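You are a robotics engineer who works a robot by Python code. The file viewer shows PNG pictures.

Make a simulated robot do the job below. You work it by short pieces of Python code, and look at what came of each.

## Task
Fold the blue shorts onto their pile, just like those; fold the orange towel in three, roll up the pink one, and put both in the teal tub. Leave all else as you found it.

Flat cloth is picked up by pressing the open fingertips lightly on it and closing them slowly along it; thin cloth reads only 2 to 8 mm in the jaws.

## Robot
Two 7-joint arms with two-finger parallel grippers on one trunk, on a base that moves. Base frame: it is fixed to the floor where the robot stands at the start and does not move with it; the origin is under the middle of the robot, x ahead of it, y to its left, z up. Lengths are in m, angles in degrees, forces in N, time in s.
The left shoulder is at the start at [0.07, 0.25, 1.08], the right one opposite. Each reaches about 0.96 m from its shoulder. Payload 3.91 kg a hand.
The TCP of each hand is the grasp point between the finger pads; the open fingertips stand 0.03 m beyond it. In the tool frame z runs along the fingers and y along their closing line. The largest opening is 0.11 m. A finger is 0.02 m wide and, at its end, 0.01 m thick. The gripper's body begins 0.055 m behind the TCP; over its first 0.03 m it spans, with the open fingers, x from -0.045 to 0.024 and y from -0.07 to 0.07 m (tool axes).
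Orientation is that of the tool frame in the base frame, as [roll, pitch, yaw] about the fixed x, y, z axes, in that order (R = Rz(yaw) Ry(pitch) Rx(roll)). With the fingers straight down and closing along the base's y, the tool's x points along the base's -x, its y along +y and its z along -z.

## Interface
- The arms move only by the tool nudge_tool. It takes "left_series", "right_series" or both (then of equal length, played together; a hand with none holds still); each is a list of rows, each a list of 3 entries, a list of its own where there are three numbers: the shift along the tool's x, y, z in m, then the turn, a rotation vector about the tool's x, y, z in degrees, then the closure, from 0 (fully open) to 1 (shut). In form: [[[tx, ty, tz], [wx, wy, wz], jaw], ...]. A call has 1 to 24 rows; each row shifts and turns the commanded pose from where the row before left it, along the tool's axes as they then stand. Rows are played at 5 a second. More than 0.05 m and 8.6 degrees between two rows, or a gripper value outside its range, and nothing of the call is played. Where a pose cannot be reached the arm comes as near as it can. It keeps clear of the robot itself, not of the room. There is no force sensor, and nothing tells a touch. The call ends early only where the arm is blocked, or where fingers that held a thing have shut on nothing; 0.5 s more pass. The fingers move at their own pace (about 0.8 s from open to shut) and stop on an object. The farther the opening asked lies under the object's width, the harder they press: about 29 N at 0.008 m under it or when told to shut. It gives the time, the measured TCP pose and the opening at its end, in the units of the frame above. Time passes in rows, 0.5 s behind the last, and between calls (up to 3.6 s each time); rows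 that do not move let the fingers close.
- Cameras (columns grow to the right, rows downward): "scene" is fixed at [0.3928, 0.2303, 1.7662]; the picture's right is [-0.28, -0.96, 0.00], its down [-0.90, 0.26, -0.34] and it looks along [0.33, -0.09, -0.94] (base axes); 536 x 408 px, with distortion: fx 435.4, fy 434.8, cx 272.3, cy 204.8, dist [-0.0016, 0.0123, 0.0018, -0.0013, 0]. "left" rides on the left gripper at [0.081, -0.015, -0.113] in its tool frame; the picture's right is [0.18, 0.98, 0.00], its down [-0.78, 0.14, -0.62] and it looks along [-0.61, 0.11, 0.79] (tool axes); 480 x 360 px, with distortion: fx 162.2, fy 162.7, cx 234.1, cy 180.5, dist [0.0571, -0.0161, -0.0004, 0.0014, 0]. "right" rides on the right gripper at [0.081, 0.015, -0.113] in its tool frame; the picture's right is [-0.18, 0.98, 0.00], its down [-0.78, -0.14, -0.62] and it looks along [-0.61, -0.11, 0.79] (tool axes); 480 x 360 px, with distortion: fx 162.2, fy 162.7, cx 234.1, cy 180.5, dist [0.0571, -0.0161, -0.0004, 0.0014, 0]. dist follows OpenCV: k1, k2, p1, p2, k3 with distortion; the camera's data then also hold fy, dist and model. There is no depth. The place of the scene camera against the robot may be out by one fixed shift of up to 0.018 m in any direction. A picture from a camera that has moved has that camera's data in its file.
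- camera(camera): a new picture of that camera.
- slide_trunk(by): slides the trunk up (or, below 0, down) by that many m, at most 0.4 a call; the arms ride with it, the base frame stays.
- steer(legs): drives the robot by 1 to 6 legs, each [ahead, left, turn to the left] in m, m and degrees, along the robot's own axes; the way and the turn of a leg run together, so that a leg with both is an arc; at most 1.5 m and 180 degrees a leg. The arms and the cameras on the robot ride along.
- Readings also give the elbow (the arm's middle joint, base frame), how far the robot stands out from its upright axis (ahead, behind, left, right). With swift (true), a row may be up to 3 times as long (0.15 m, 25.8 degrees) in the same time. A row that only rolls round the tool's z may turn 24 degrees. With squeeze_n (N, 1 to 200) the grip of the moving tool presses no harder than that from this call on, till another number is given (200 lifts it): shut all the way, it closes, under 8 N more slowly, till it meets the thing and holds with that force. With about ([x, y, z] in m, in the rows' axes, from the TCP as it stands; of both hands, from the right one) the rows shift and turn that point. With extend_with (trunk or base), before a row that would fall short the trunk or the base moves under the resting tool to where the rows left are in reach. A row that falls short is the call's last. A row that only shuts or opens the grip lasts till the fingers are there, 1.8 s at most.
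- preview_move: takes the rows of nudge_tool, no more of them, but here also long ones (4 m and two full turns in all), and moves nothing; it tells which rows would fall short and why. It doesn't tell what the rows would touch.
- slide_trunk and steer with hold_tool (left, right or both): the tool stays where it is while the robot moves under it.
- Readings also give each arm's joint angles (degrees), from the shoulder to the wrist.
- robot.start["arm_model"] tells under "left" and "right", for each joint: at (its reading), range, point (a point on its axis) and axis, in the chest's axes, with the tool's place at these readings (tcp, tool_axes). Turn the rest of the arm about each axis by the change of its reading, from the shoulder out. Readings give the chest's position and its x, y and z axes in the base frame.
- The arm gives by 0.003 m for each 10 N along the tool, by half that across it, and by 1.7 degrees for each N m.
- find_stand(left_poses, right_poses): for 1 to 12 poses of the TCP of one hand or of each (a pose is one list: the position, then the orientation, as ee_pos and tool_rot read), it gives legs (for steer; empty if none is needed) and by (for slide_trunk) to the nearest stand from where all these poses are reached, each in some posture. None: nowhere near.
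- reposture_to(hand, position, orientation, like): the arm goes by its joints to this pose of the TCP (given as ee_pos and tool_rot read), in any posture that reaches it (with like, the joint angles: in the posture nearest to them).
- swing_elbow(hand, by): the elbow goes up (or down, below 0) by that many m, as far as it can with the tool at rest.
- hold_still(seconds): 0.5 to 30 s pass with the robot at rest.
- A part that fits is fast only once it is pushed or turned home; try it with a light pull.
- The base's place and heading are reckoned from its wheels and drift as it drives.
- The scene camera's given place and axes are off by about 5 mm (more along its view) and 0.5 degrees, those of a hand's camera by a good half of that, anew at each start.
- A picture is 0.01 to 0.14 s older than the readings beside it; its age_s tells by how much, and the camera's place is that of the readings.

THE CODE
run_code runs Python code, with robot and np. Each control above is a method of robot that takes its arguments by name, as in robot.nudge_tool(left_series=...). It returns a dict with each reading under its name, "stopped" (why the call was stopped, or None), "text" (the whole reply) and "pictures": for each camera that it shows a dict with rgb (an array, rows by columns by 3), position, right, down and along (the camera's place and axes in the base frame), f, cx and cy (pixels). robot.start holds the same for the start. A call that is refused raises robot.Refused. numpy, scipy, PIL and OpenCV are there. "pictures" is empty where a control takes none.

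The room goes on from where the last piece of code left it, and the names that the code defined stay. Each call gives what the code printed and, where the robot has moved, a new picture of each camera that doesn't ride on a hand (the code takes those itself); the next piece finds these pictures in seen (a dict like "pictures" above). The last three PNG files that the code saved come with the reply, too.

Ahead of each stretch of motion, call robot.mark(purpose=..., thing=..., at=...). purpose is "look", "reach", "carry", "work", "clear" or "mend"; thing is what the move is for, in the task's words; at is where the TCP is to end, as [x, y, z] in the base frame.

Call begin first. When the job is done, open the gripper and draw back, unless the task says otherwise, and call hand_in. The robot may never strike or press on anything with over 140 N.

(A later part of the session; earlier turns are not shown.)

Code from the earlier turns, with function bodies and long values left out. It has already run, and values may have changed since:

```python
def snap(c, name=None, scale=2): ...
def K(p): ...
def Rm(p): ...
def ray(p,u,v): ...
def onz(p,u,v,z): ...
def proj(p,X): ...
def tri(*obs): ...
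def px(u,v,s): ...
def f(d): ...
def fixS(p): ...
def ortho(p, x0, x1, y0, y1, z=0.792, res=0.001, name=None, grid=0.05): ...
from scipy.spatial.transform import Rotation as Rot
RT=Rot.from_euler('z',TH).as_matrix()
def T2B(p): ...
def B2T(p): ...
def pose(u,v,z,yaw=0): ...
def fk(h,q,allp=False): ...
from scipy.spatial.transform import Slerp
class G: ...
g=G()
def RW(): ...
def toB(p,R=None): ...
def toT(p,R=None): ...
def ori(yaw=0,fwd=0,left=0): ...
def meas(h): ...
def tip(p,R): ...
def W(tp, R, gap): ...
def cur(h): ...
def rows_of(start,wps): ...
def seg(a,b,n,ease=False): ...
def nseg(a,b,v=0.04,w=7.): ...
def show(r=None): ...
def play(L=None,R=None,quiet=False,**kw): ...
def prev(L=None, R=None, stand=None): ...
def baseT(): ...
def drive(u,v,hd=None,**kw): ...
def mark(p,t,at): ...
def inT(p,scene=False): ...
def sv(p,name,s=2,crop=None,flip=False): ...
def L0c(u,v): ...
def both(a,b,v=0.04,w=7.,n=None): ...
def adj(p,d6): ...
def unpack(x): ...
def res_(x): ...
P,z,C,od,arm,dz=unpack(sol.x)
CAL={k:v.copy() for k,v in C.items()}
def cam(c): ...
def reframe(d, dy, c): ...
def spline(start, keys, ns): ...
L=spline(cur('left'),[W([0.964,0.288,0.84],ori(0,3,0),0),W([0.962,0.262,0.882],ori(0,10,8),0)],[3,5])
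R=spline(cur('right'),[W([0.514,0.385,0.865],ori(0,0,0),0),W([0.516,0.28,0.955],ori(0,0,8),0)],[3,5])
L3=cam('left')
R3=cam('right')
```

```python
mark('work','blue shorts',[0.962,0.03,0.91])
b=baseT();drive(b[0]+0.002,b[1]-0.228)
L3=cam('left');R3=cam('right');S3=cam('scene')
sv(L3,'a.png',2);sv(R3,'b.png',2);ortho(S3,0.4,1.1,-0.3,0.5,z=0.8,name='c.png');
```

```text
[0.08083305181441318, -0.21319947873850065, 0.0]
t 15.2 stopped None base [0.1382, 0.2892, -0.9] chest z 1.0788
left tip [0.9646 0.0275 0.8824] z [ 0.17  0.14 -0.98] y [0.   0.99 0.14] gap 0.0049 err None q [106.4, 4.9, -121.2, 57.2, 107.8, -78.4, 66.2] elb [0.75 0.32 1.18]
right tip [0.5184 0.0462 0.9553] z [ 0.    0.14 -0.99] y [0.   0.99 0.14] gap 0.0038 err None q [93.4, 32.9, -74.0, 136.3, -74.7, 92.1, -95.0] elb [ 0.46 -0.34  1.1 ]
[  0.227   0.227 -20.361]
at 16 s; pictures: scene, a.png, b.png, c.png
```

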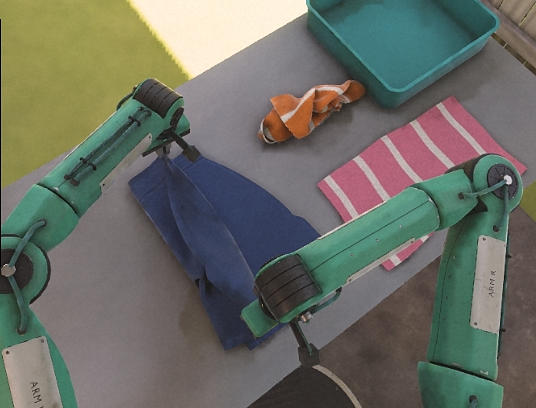

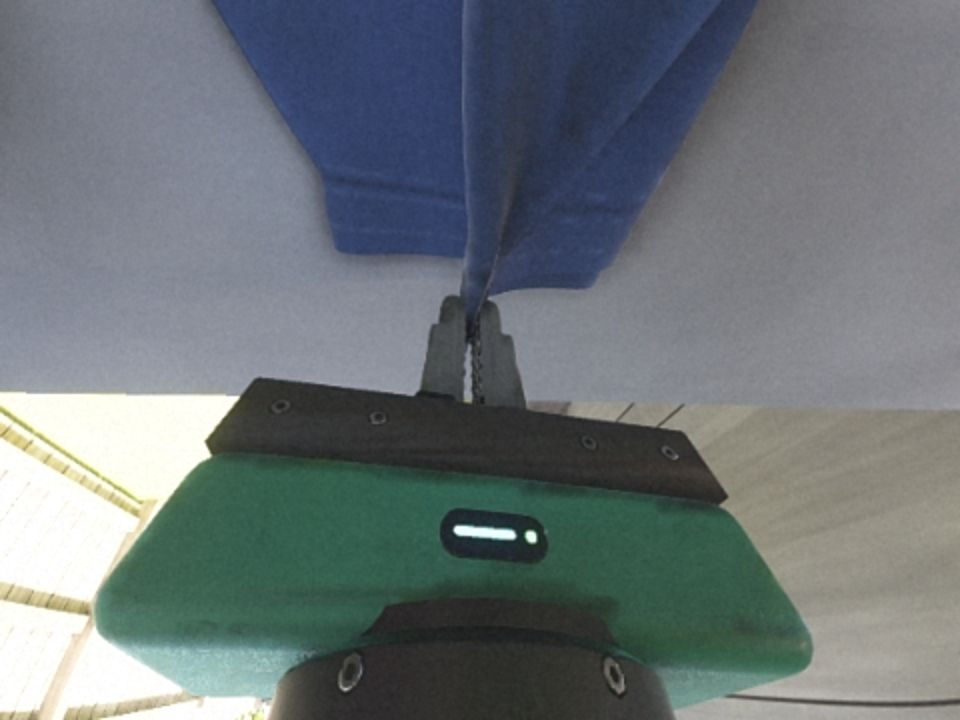

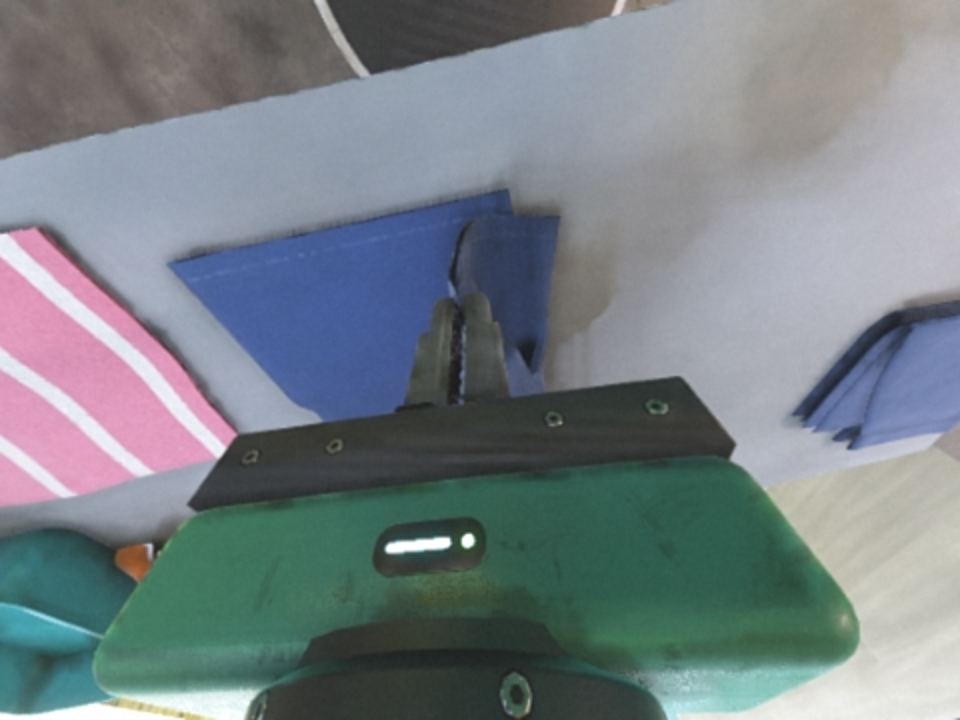

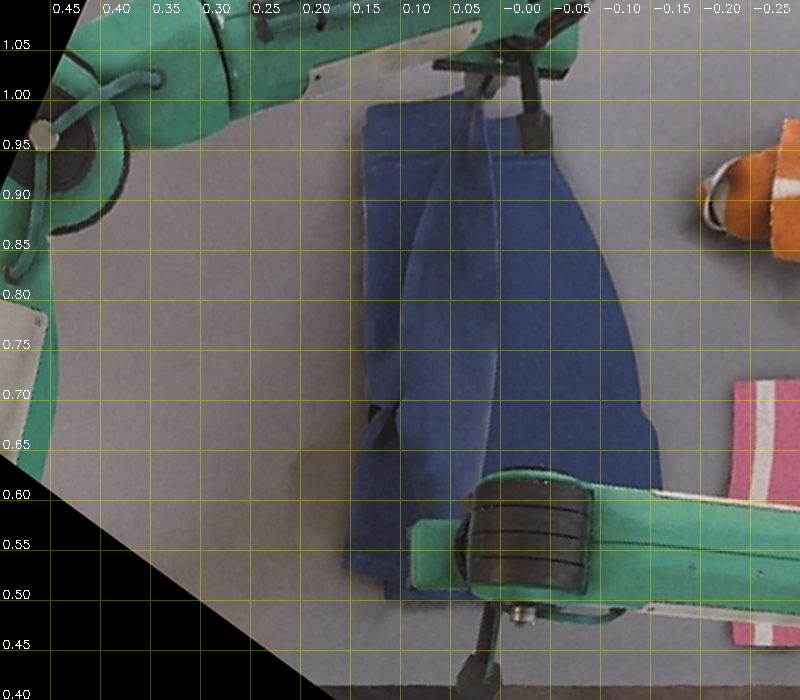

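```python
mark('work','blue shorts',[0.963,-0.01,0.84])
L=spline(cur('left'),[W([0.964,0.008,0.855],ori(0,14,14),0),W([0.963,-0.002,0.820],ori(0,15,20),0)],[4,4])
R=spline(cur('right'),[W([0.512,-0.06,0.895],ori(0,0,14),0),W([0.512,-0.118,0.820],ori(0,0,20),0)],[4,4])
play(L,R)
L3=cam('left');R3=cam('right');S3=cam('scene')
sv(L3,'a.png',2);sv(R3,'b.png',2);ortho(S3,0.4,1.1,-0.3,0.5,z=0.8,name='c.png');
```

```text
t 17.8 stopped None base [0.1382, 0.2894, -0.9] chest z 1.079
left tip [ 0.9627 -0.0013  0.8213] z [ 0.26  0.33 -0.91] y [-0.    0.94  0.34] gap 0.0049 err [-0.0002  0.0008  0.0014] q [97.9, -6.7, -123.9, 43.6, 99.4, -84.2, 65.2] elb [0.73 0.24 1.12]
right tip [ 0.5118 -0.1175  0.8203] z [ 0.    0.34 -0.94] y [-0.    0.94  0.34] gap 0.0038 err [-0.0003  0.0006  0.0003] q [69.8, 68.6, -76.8, 133.3, -84.8, 77.2, -138.2] elb [ 0.23 -0.43  1.03]
at 18 s; pictures: scene, a.png, b.png, c.png
```

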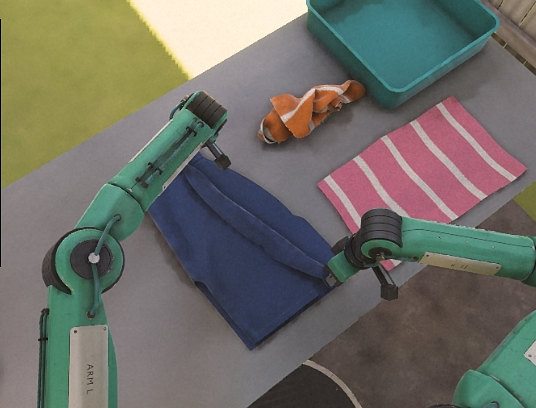

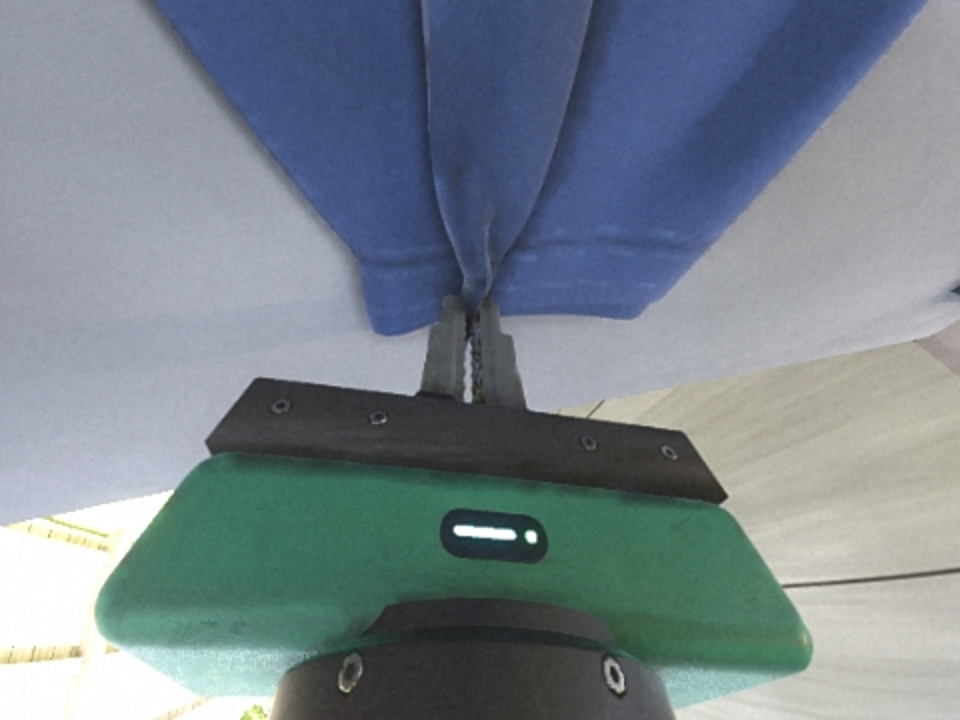

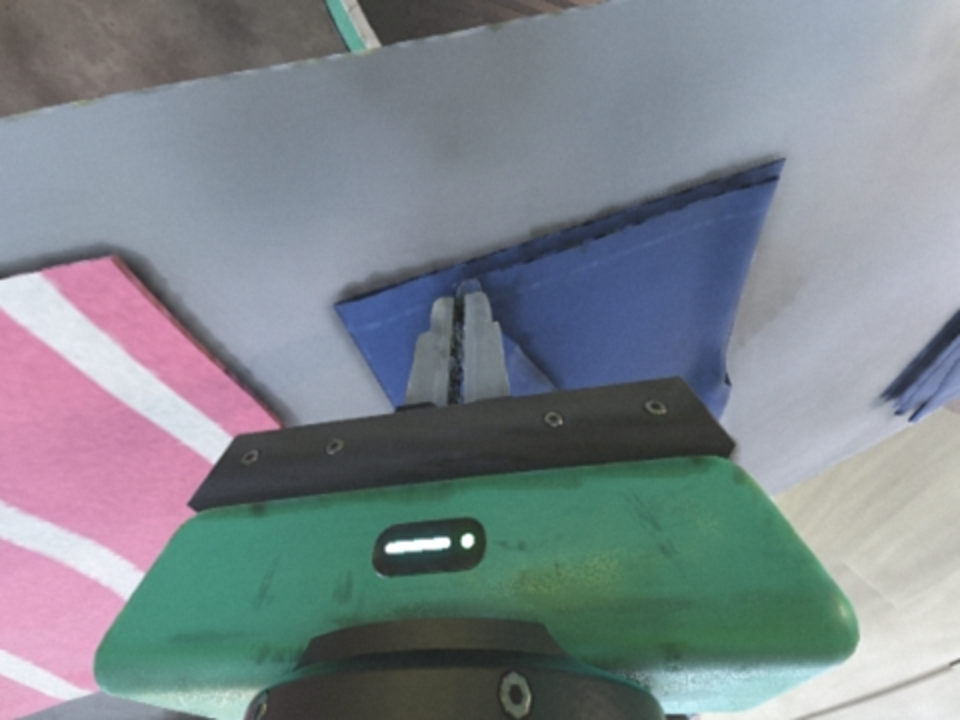

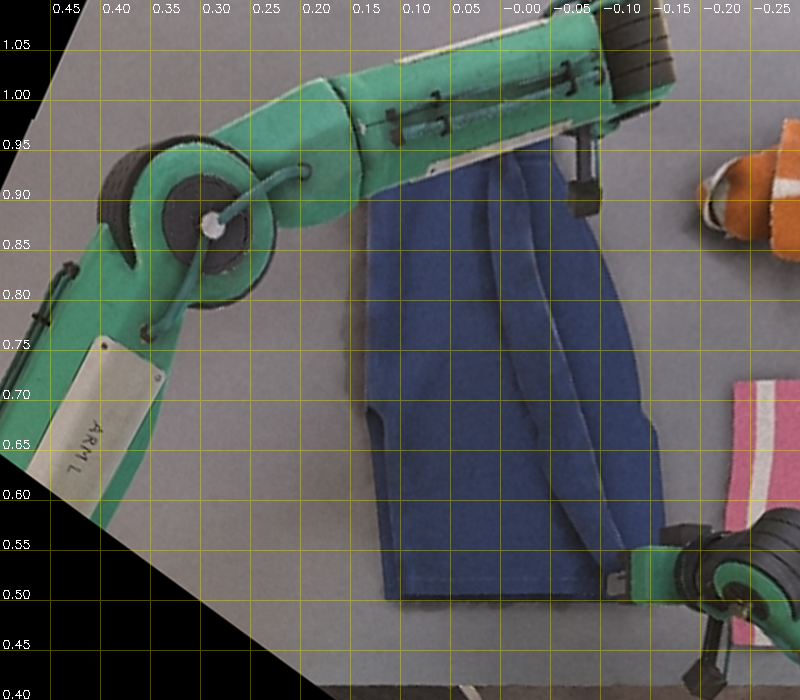

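```python
mark('clear','blue shorts',[0.963,-0.02,0.86])
L=seg(cur('left'),W([0.963,-0.012,0.828],ori(0,12,8),0.09),5)
R=seg(cur('right'),W([0.512,-0.128,0.828],ori(0,0,8),0.09),5)
play(L,R)
L3=cam('left');R3=cam('right');S3=cam('scene')
sv(L3,'a.png',2);sv(R3,'b.png',2);ortho(S3,0.4,1.1,-0.3,0.5,z=0.8,name='c.png');
```

```text
t 19.4 stopped None base [0.1382, 0.2894, -0.9] chest z 1.0789
left tip [ 0.9622 -0.0117  0.8288] z [ 0.21  0.14 -0.97] y [0.   0.99 0.14] gap 0.0901 err [-0.0007  0.0004  0.0008] q [99.0, -0.4, -118.3, 50.0, 101.2, -77.3, 67.4] elb [0.74 0.28 1.13]
right tip [ 0.512  -0.1274  0.8283] z [ 0.    0.14 -0.99] y [-0.    0.99  0.14] gap 0.0897 err [-0.0001  0.0006  0.0003] q [73.7, 64.4, -77.8, 136.0, -91.9, 87.0, -129.6] elb [ 0.26 -0.43  1.03]
at 19 s; pictures: scene, a.png, b.png, c.png
```

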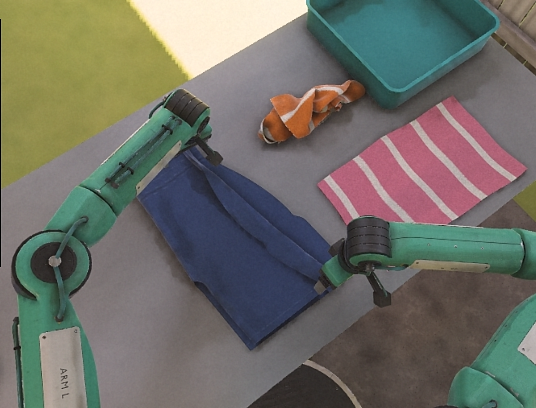

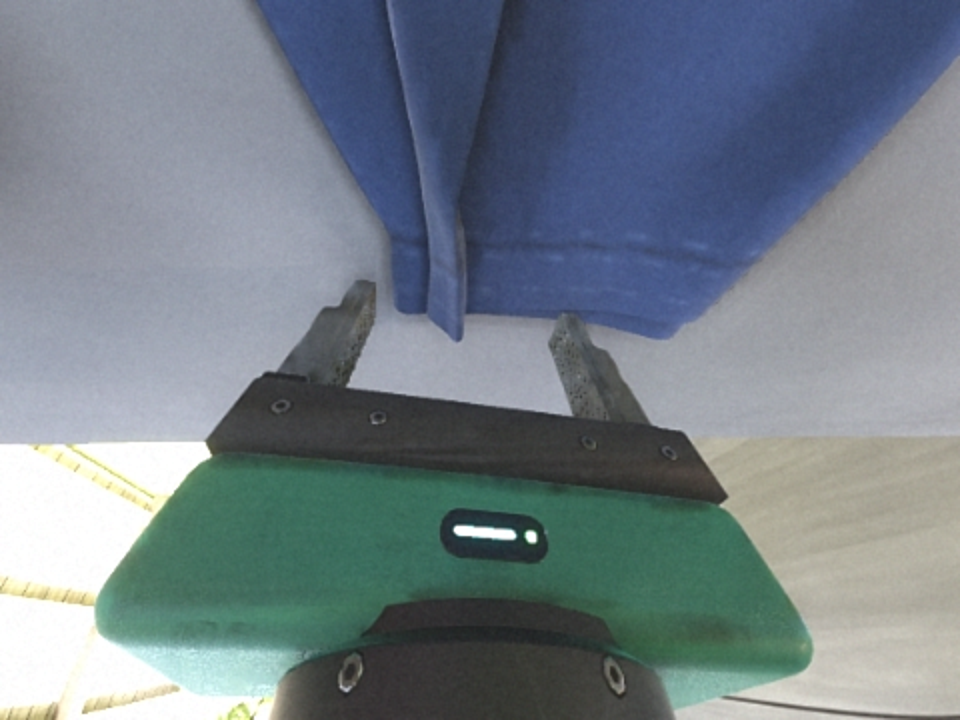

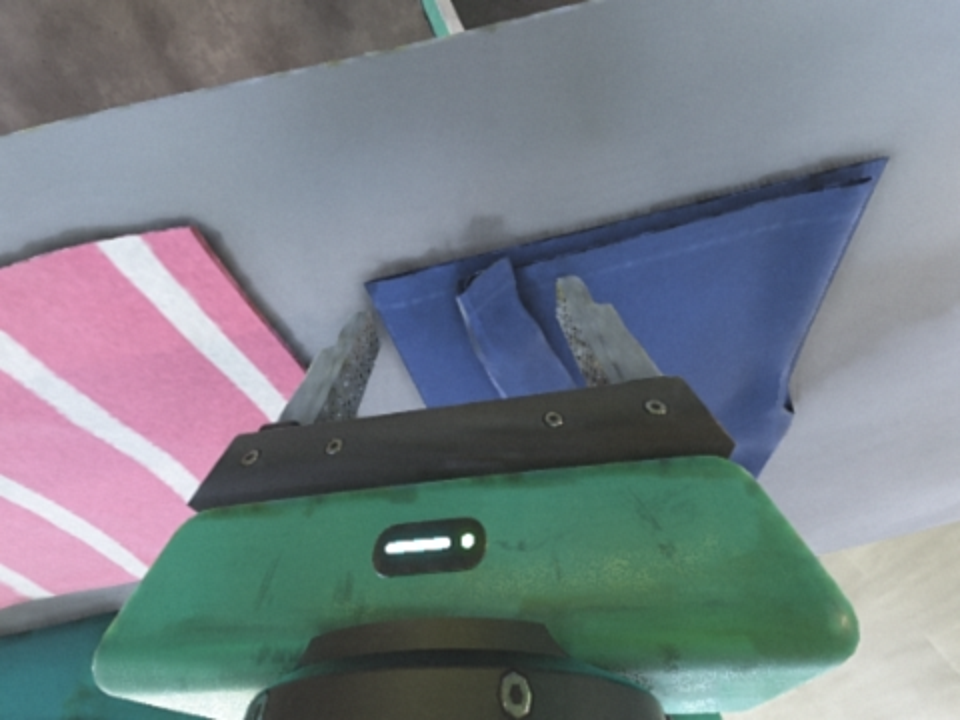

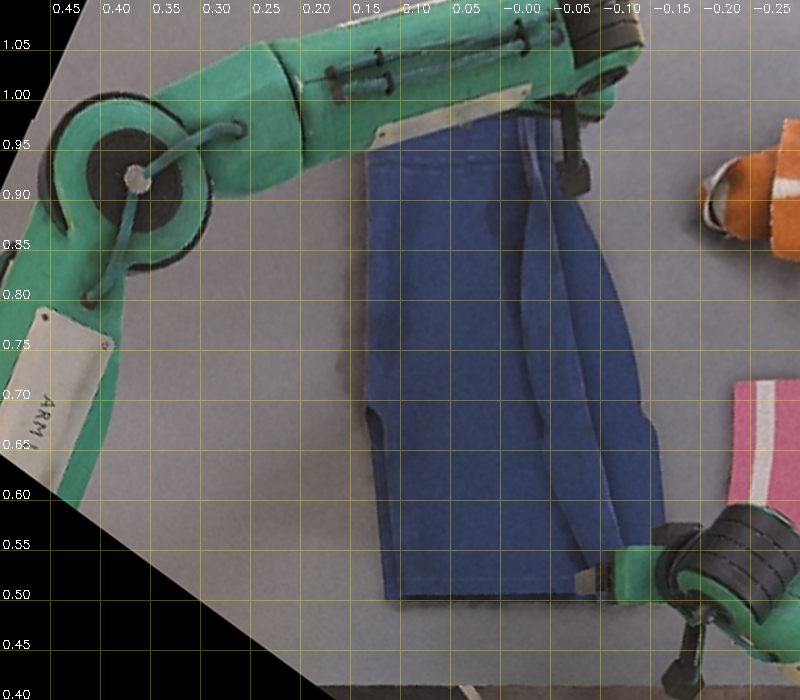

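```python
def WF(fp,R,gap,side=+1):   # waypoint from one finger's inner tip edge (side +1: the finger on the tool's +y)
    return W(np.array(fp)-side*R[:,1]*gap/2,R,gap)
mark('work','blue shorts',[0.88,-0.12,0.85])
L=spline(cur('left'),[WF([0.945,0.012,0.814],ori(0,10,-8),0.09),WF([0.91,-0.045,0.813],ori(0,8,-14),0.07),WF([0.87,-0.11,0.815],ori(0,6,-14),0.03)],[3,4,4])
R=spline(cur('right'),[WF([0.525,-0.078,0.810],ori(0,0,-8),0.09),WF([0.56,-0.12,0.810],ori(0,0,-14),0.07),WF([0.60,-0.175,0.813],ori(0,0,-14),0.03)],[3,4,4])
play(L,R)
L3=cam('left');R3=cam('right');S3=cam('scene')
sv(L3,'a.png',2);sv(R3,'b.png',2);ortho(S3,0.4,1.1,-0.3,0.5,z=0.8,name='c.png');
```

```text
t 22.2 stopped None base [0.1382, 0.2894, -0.9] chest z 1.0789
left tip [ 0.8696 -0.1237  0.8191] z [ 0.11 -0.24 -0.96] y [-0.    0.97 -0.24] gap 0.03 err [-0.0005  0.0008  0.0004] q [97.3, -0.4, -111.5, 60.6, 103.7, -60.2, 79.8] elb [0.75 0.28 1.12]
right tip [ 0.5998 -0.1883  0.8169] z [ 0.   -0.24 -0.97] y [-0.    0.97 -0.24] gap 0.0296 err [-0.0002  0.0013  0.0003] q [79.9, 51.6, -86.0, 122.8, -106.7, 101.0, -130.2] elb [ 0.35 -0.41  1.03]
at 22 s; pictures: scene, a.png, b.png, c.png
```

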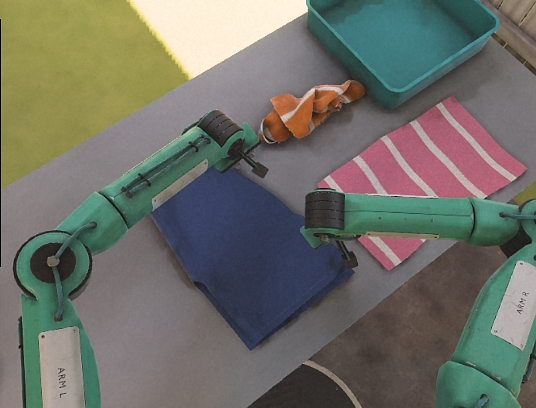

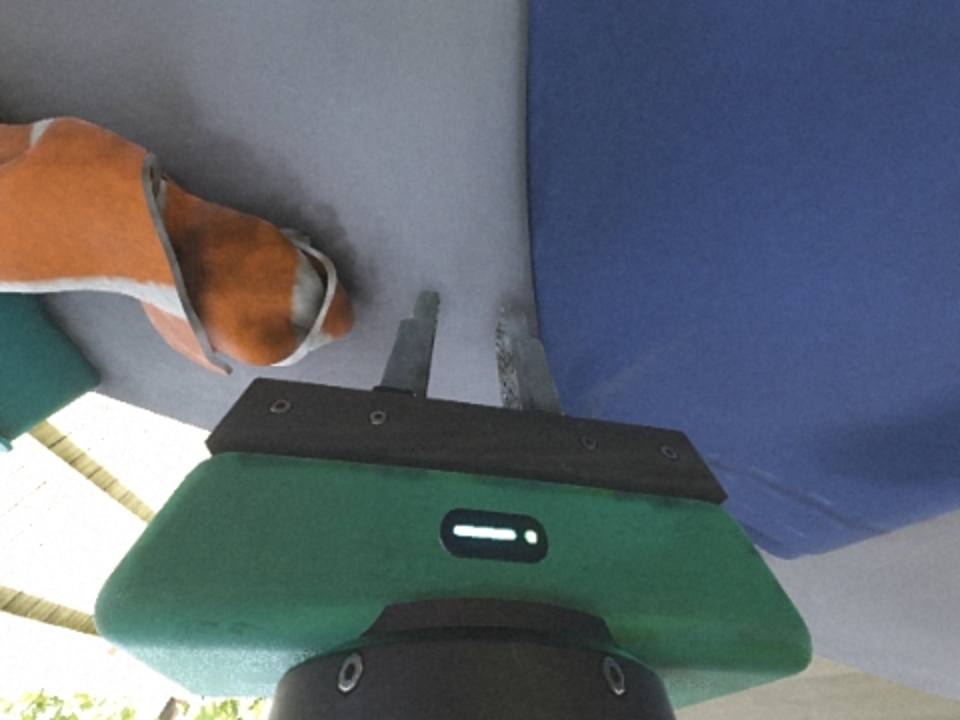

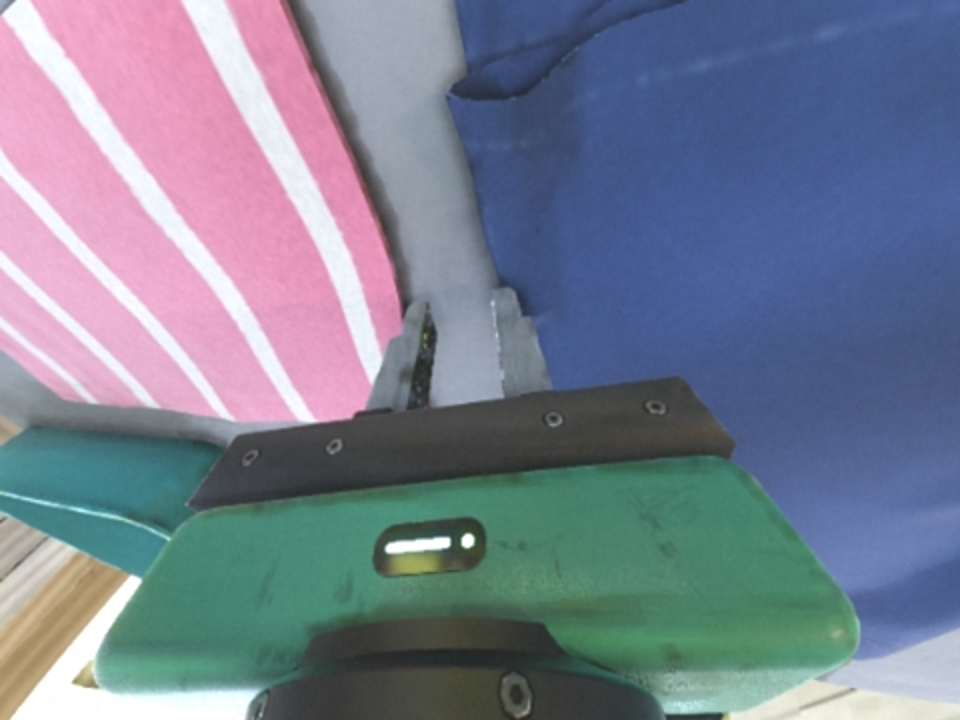

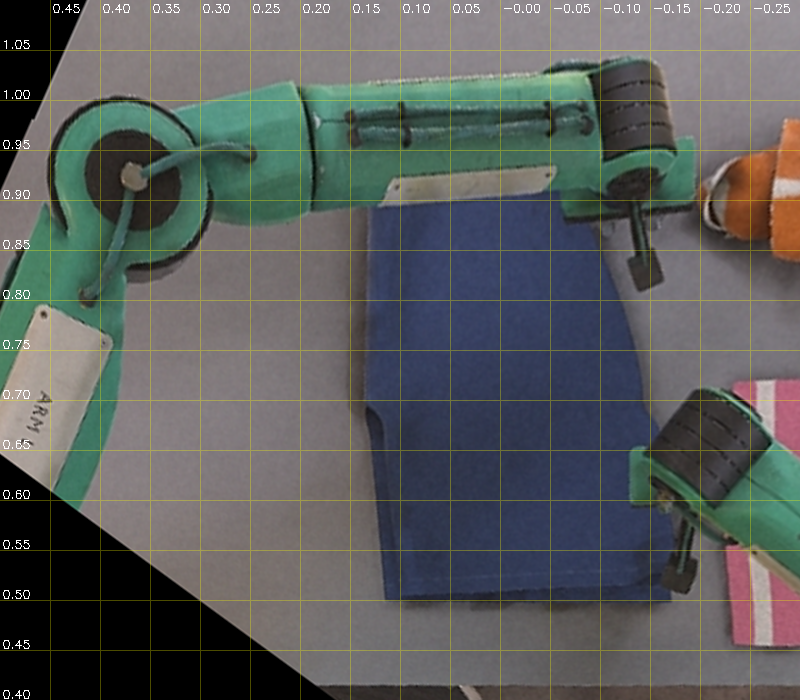

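```python
sv(R3,'a.png',8,(190,0,340,100));sv(S3,'b.png',10,(300,230,390,310))
for z in (0.804,0.815,0.825): print(onz(R3,*px(448,95,2),z).round(3),onz(R3,*px(520,97,2),z).round(3),onz(R3,*px(590,42,2),z).round(3))
```

```text
[ 0.517 -0.182  0.804] [ 0.522 -0.157  0.804] [ 0.513 -0.135  0.804]
[ 0.517 -0.179  0.815] [ 0.522 -0.156  0.815] [ 0.513 -0.135  0.815]
[ 0.517 -0.176  0.825] [ 0.521 -0.155  0.825] [ 0.514 -0.136  0.825]
at 22 s; pictures: a.png, b.png
```

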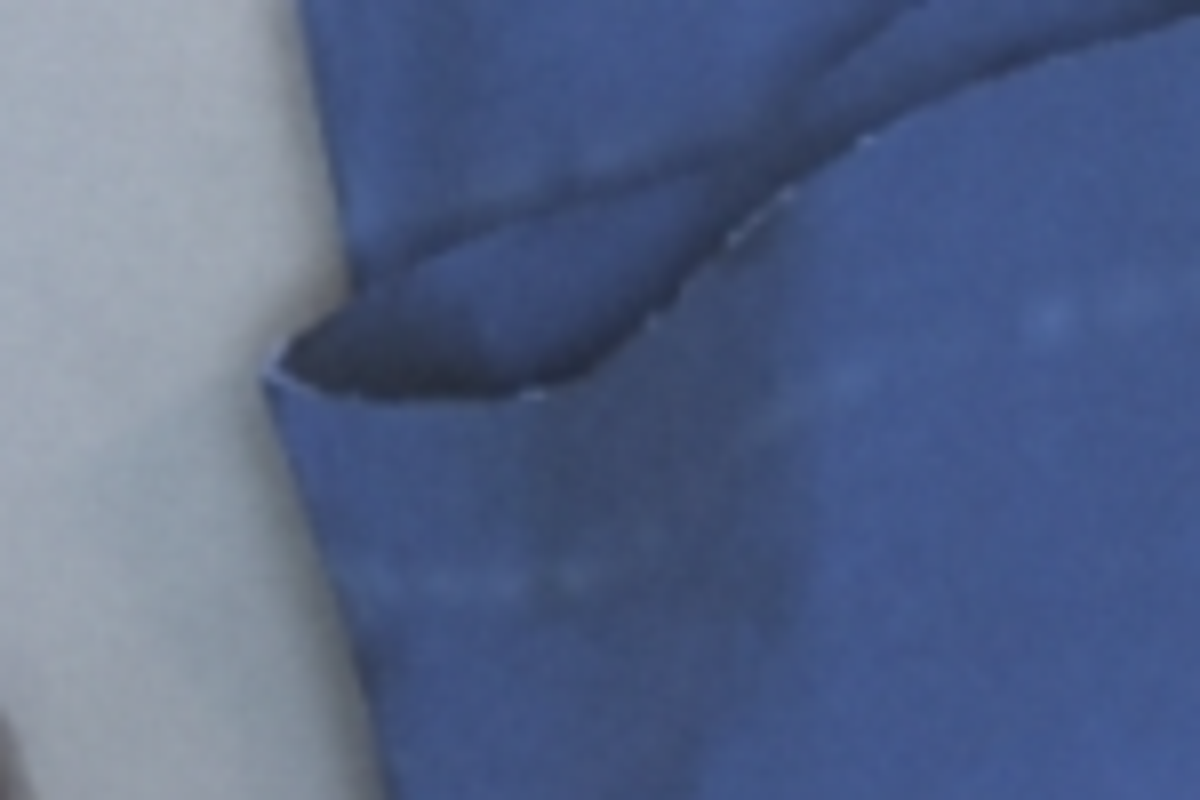

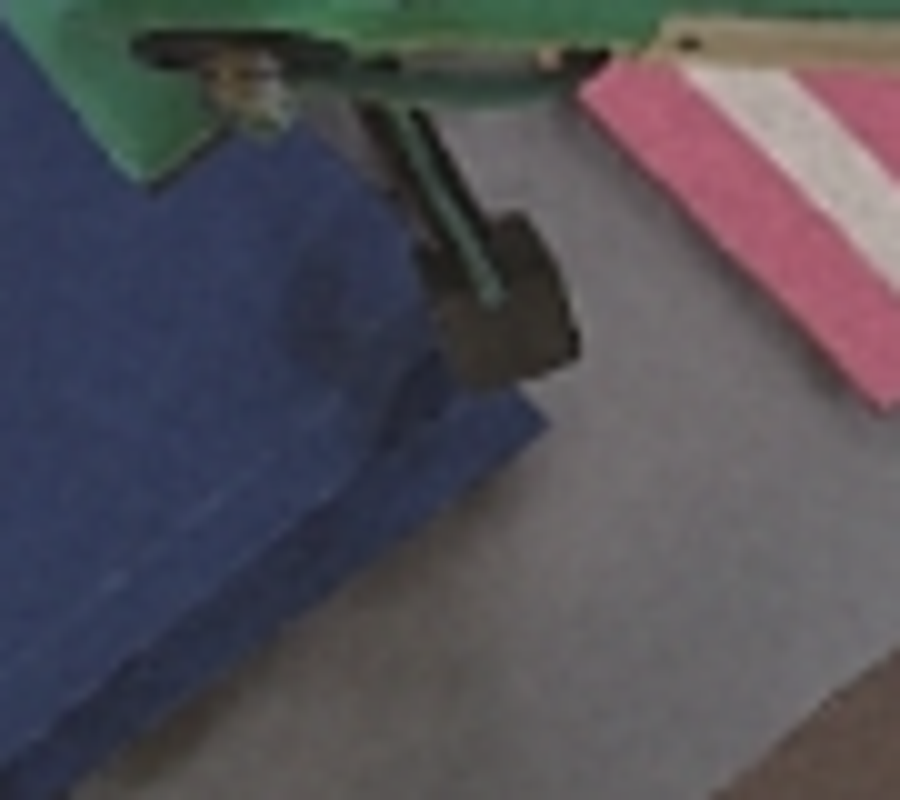

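```python
Lk=[W([0.80,0.0,0.87],ori(-45,0,0),0.05),W([0.718,0.105,0.85],ori(-90),0.055),W([0.718,0.105,0.80],ori(-90),0.055),W([0.718,0.105,1.09],ori(-90,15),0)]
Rk=[W([0.66,-0.16,0.87],ori(-45,0,0),0.05),W([0.718,-0.11,0.85],ori(-90),0.055),W([0.718,-0.11,0.80],ori(-90),0.055),W([0.718,-0.11,1.09],ori(-90,15),0)]
prev(Lk,Rk)
for st in ((0.2,0.54,5),(0.22,0.52,10),(0.22,0.52,15)):
    Lk=[W([0.8,0.82,1.09],ori(-90,15),0),W([1.06,0.80,1.08],ori(-94,35),0),W([0.80,0.82,0.84],ori(-94,45),0)]
    Rk=[W([0.8,0.605,1.09],ori(-90,15),0),W([1.045,0.585,1.08],ori(-94,35),0),W([0.785,0.605,0.84],ori(-94,45),0)]
    prev(Lk,Rk,st)
```

```text
every row is in reach
every row is in reach
every row is in reach
every row is in reach
at 22 s; pictures: scene
```

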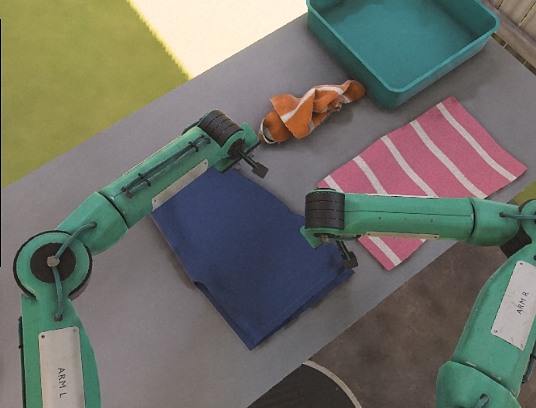

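```python
mark('reach','blue shorts',[0.718,0.105,0.835])
L=spline(cur('left'),[W([0.83,-0.05,0.865],ori(-30,3,-6),0.045),W([0.718,0.105,0.845],ori(-90),0.06)],[5,9])
R=spline(cur('right'),[W([0.635,-0.175,0.86],ori(-30,0,-6),0.045),W([0.718,-0.11,0.845],ori(-90),0.06)],[5,9])
play(L,R)
L4=cam('left');R4=cam('right');S4=cam('scene')
sv(L4,'a.png',3);sv(R4,'b.png',3);ortho(S4,0.4,1.1,-0.3,0.5,z=0.803,name='c.png');
```

```text
t 26.2 stopped None base [0.1382, 0.2894, -0.9] chest z 1.0783
left tip [0.7182 0.1054 0.8454] z [ 0.   -0.01 -1.  ] y [ 1. -0.  0.] gap 0.0612 err [0.0001 0.0006 0.0004] q [106.1, 25.6, -110.3, 111.4, 98.8, -72.4, 12.0] elb [0.77 0.46 1.17]
right tip [ 0.7179 -0.1091  0.8452] z [-0. -0. -1.] y [ 1. -0. -0.] gap 0.0589 err [-0.0001  0.001   0.0002] q [78.3, 35.7, -76.4, 102.7, -98.2, 98.7, -44.9] elb [ 0.44 -0.35  1.01]
at 26 s; pictures: scene, a.png, b.png, c.png
```

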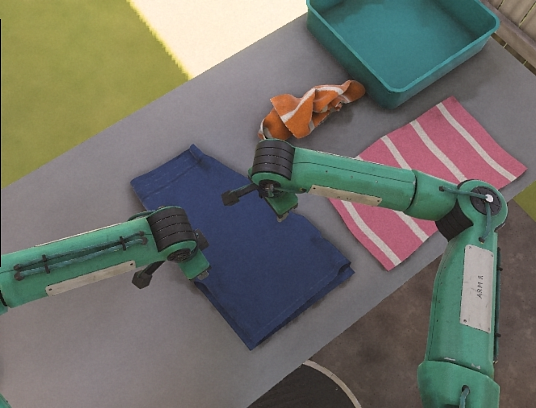

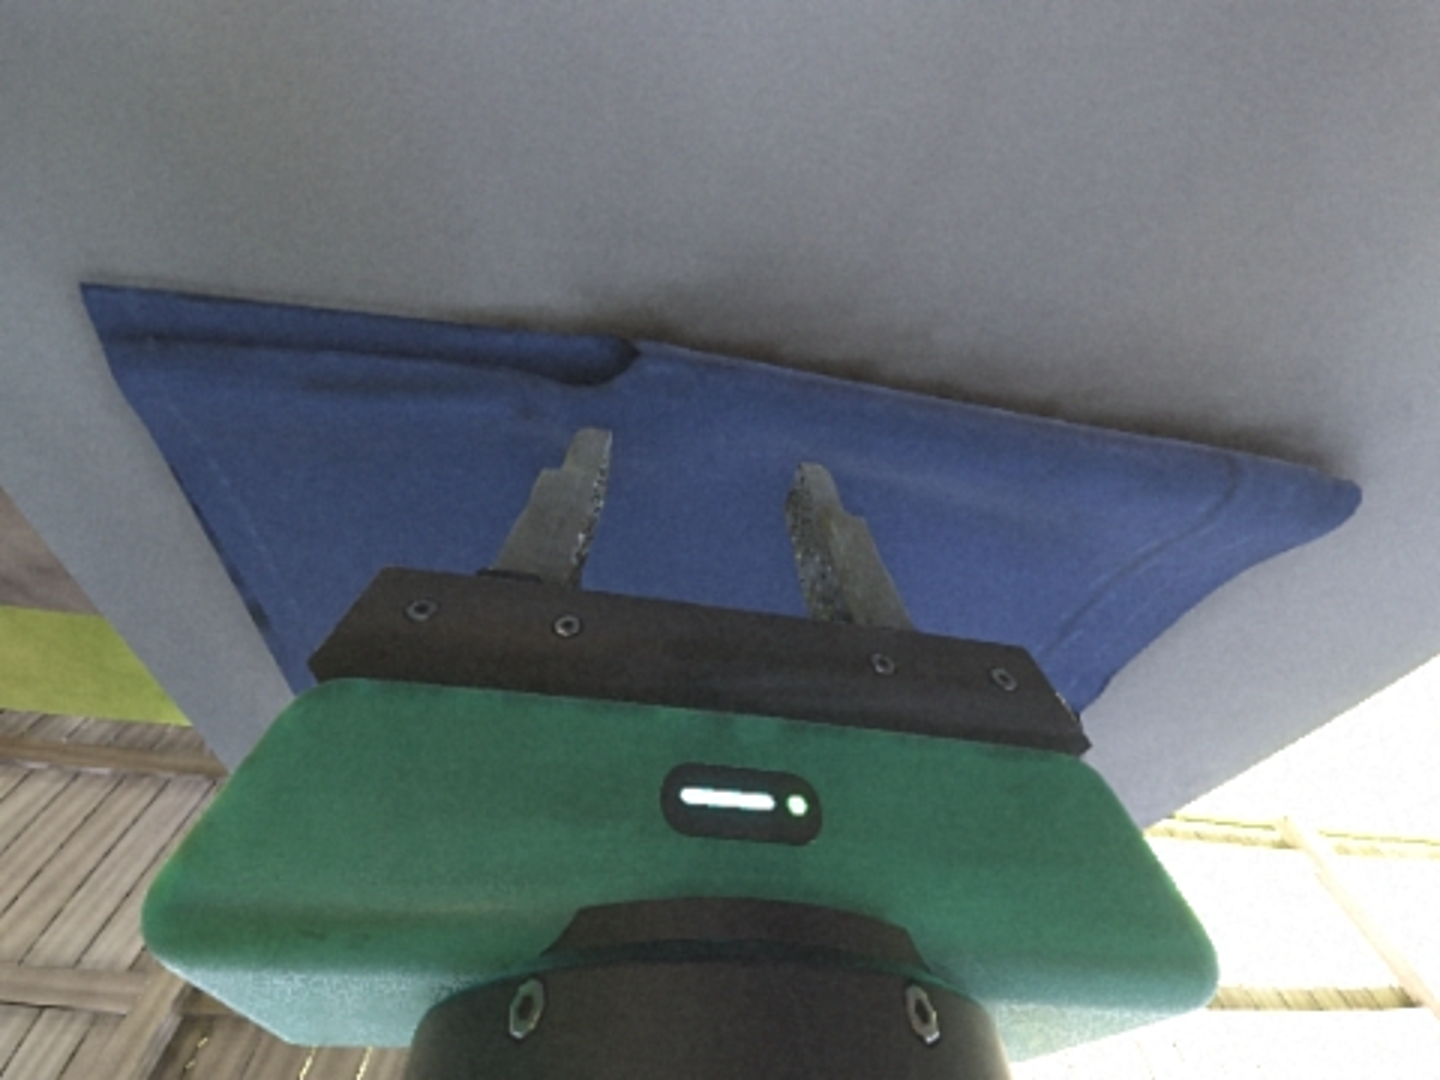

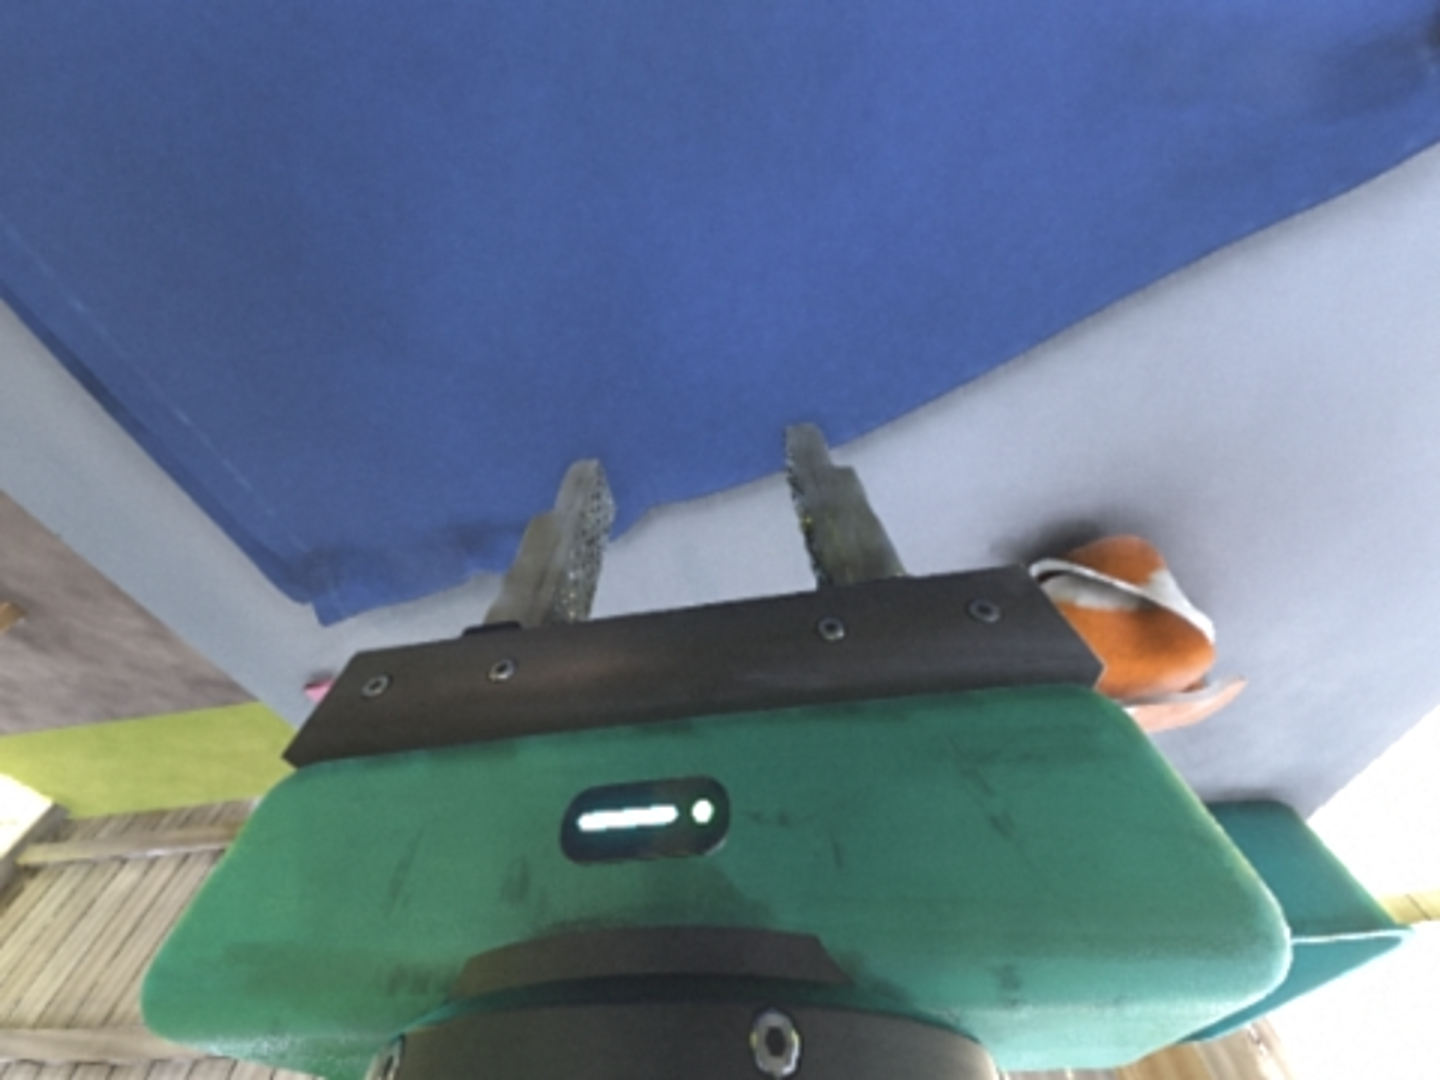

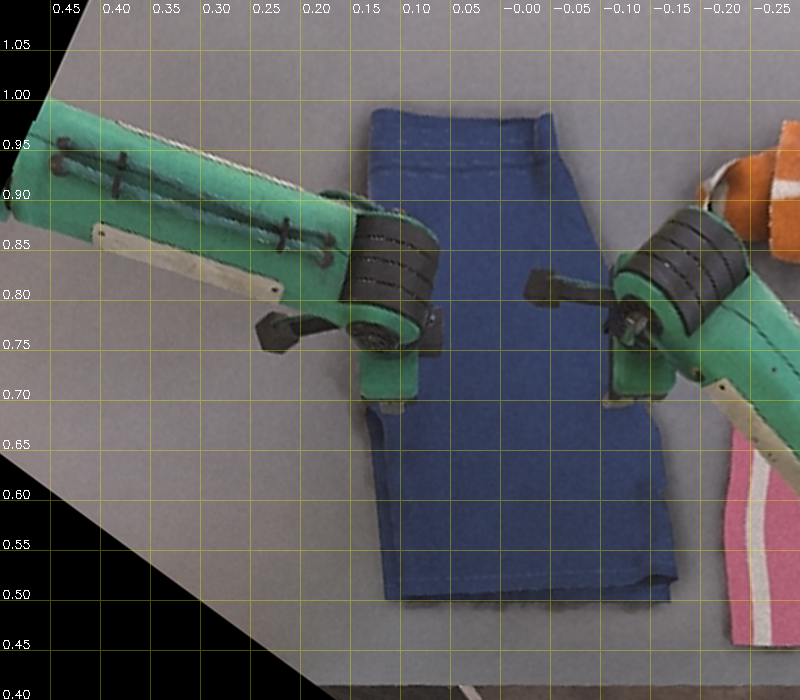

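```python
for n,a in dict(cr=(640,350),hli=(80,283),e=(800,372)).items(): print('L',n,onz(L4,*px(*a,3),0.804).round(4))
for n,a in dict(notch=(655,505),e=(785,470),e2=(880,425)).items(): print('R',n,onz(R4,*px(*a,3),0.806).round(4))
print(onz(S4,250.5,349.5,0.803))
```

```text
L cr [0.6906 0.1285 0.804 ]
L hli [0.5097 0.1147 0.804 ]
L e [0.75   0.1312 0.804 ]
R notch [ 0.6918 -0.1441  0.806 ]
R e [ 0.7503 -0.1371  0.806 ]
R e2 [ 0.7887 -0.1239  0.806 ]
[0.50071707 0.11322015 0.803     ]
at 26 s; pictures: none, as the robot has not moved
```

```python
mark('reach','blue shorts',[0.722,0.102,0.833])
a=W([0.722,0.102,0.8025],ori(-90),0.06);b=W([0.722,-0.114,0.8005],ori(-90),0.06)
L,R=both(a,b,n=4)
L+=[a];R+=[b]
play(L,R)
L=seg(a,W([0.722,0.102,0.8025],ori(-90),0.0),8);R=seg(b,W([0.722,-0.114,0.8005],ori(-90),0.0),8)
L+=[L[-1]];R+=[R[-1]]
play(L,R)
L4=cam('left');R4=cam('right');S4=cam('scene')
sv(L4,'a.png',6,(150,70,320,220));sv(R4,'b.png',6,(150,70,320,220));ortho(S4,0.4,1.1,-0.3,0.5,z=0.803,name='c.png');
```

```text
t 28.1 stopped None base [0.1382, 0.2894, -0.9] chest z 1.0784
left tip [0.7221 0.1024 0.8041] z [ 0. -0. -1.] y [ 1. -0.  0.] gap 0.0578 err [0.     0.0005 0.0016] q [102.1, 24.5, -112.2, 109.8, 94.5, -70.1, 12.5] elb [0.77 0.45 1.15]
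right tip [ 0.7217 -0.1132  0.8015] z [-0. -0. -1.] y [ 1. -0. -0.] gap 0.0589 err [-0.0002  0.0009  0.001 ] q [75.0, 35.7, -78.3, 101.2, -101.7, 95.1, -46.5] elb [ 0.44 -0.35  1.  ]
t 31.1 stopped None base [0.1382, 0.2894, -0.9] chest z 1.0798
left tip [0.7221 0.1015 0.806 ] z [ 0.01 -0.   -1.  ] y [1.   0.   0.01] gap 0.0072 err [-0.0001 -0.0004  0.0035] q [102.5, 24.3, -112.6, 109.8, 94.6, -69.8, 12.9] elb [0.77 0.45 1.15]
right tip [ 0.7214 -0.1135  0.802 ] z [-0. -0. -1.] y [ 1. -0.  0.] gap 0.0034 err [-0.0006  0.0006  0.0015] q [74.9, 35.8, -78.3, 101.2, -101.7, 95.0, -46.6] elb [ 0.44 -0.35  1.  ]
at 31 s; pictures: scene, a.png, b.png, c.png
```

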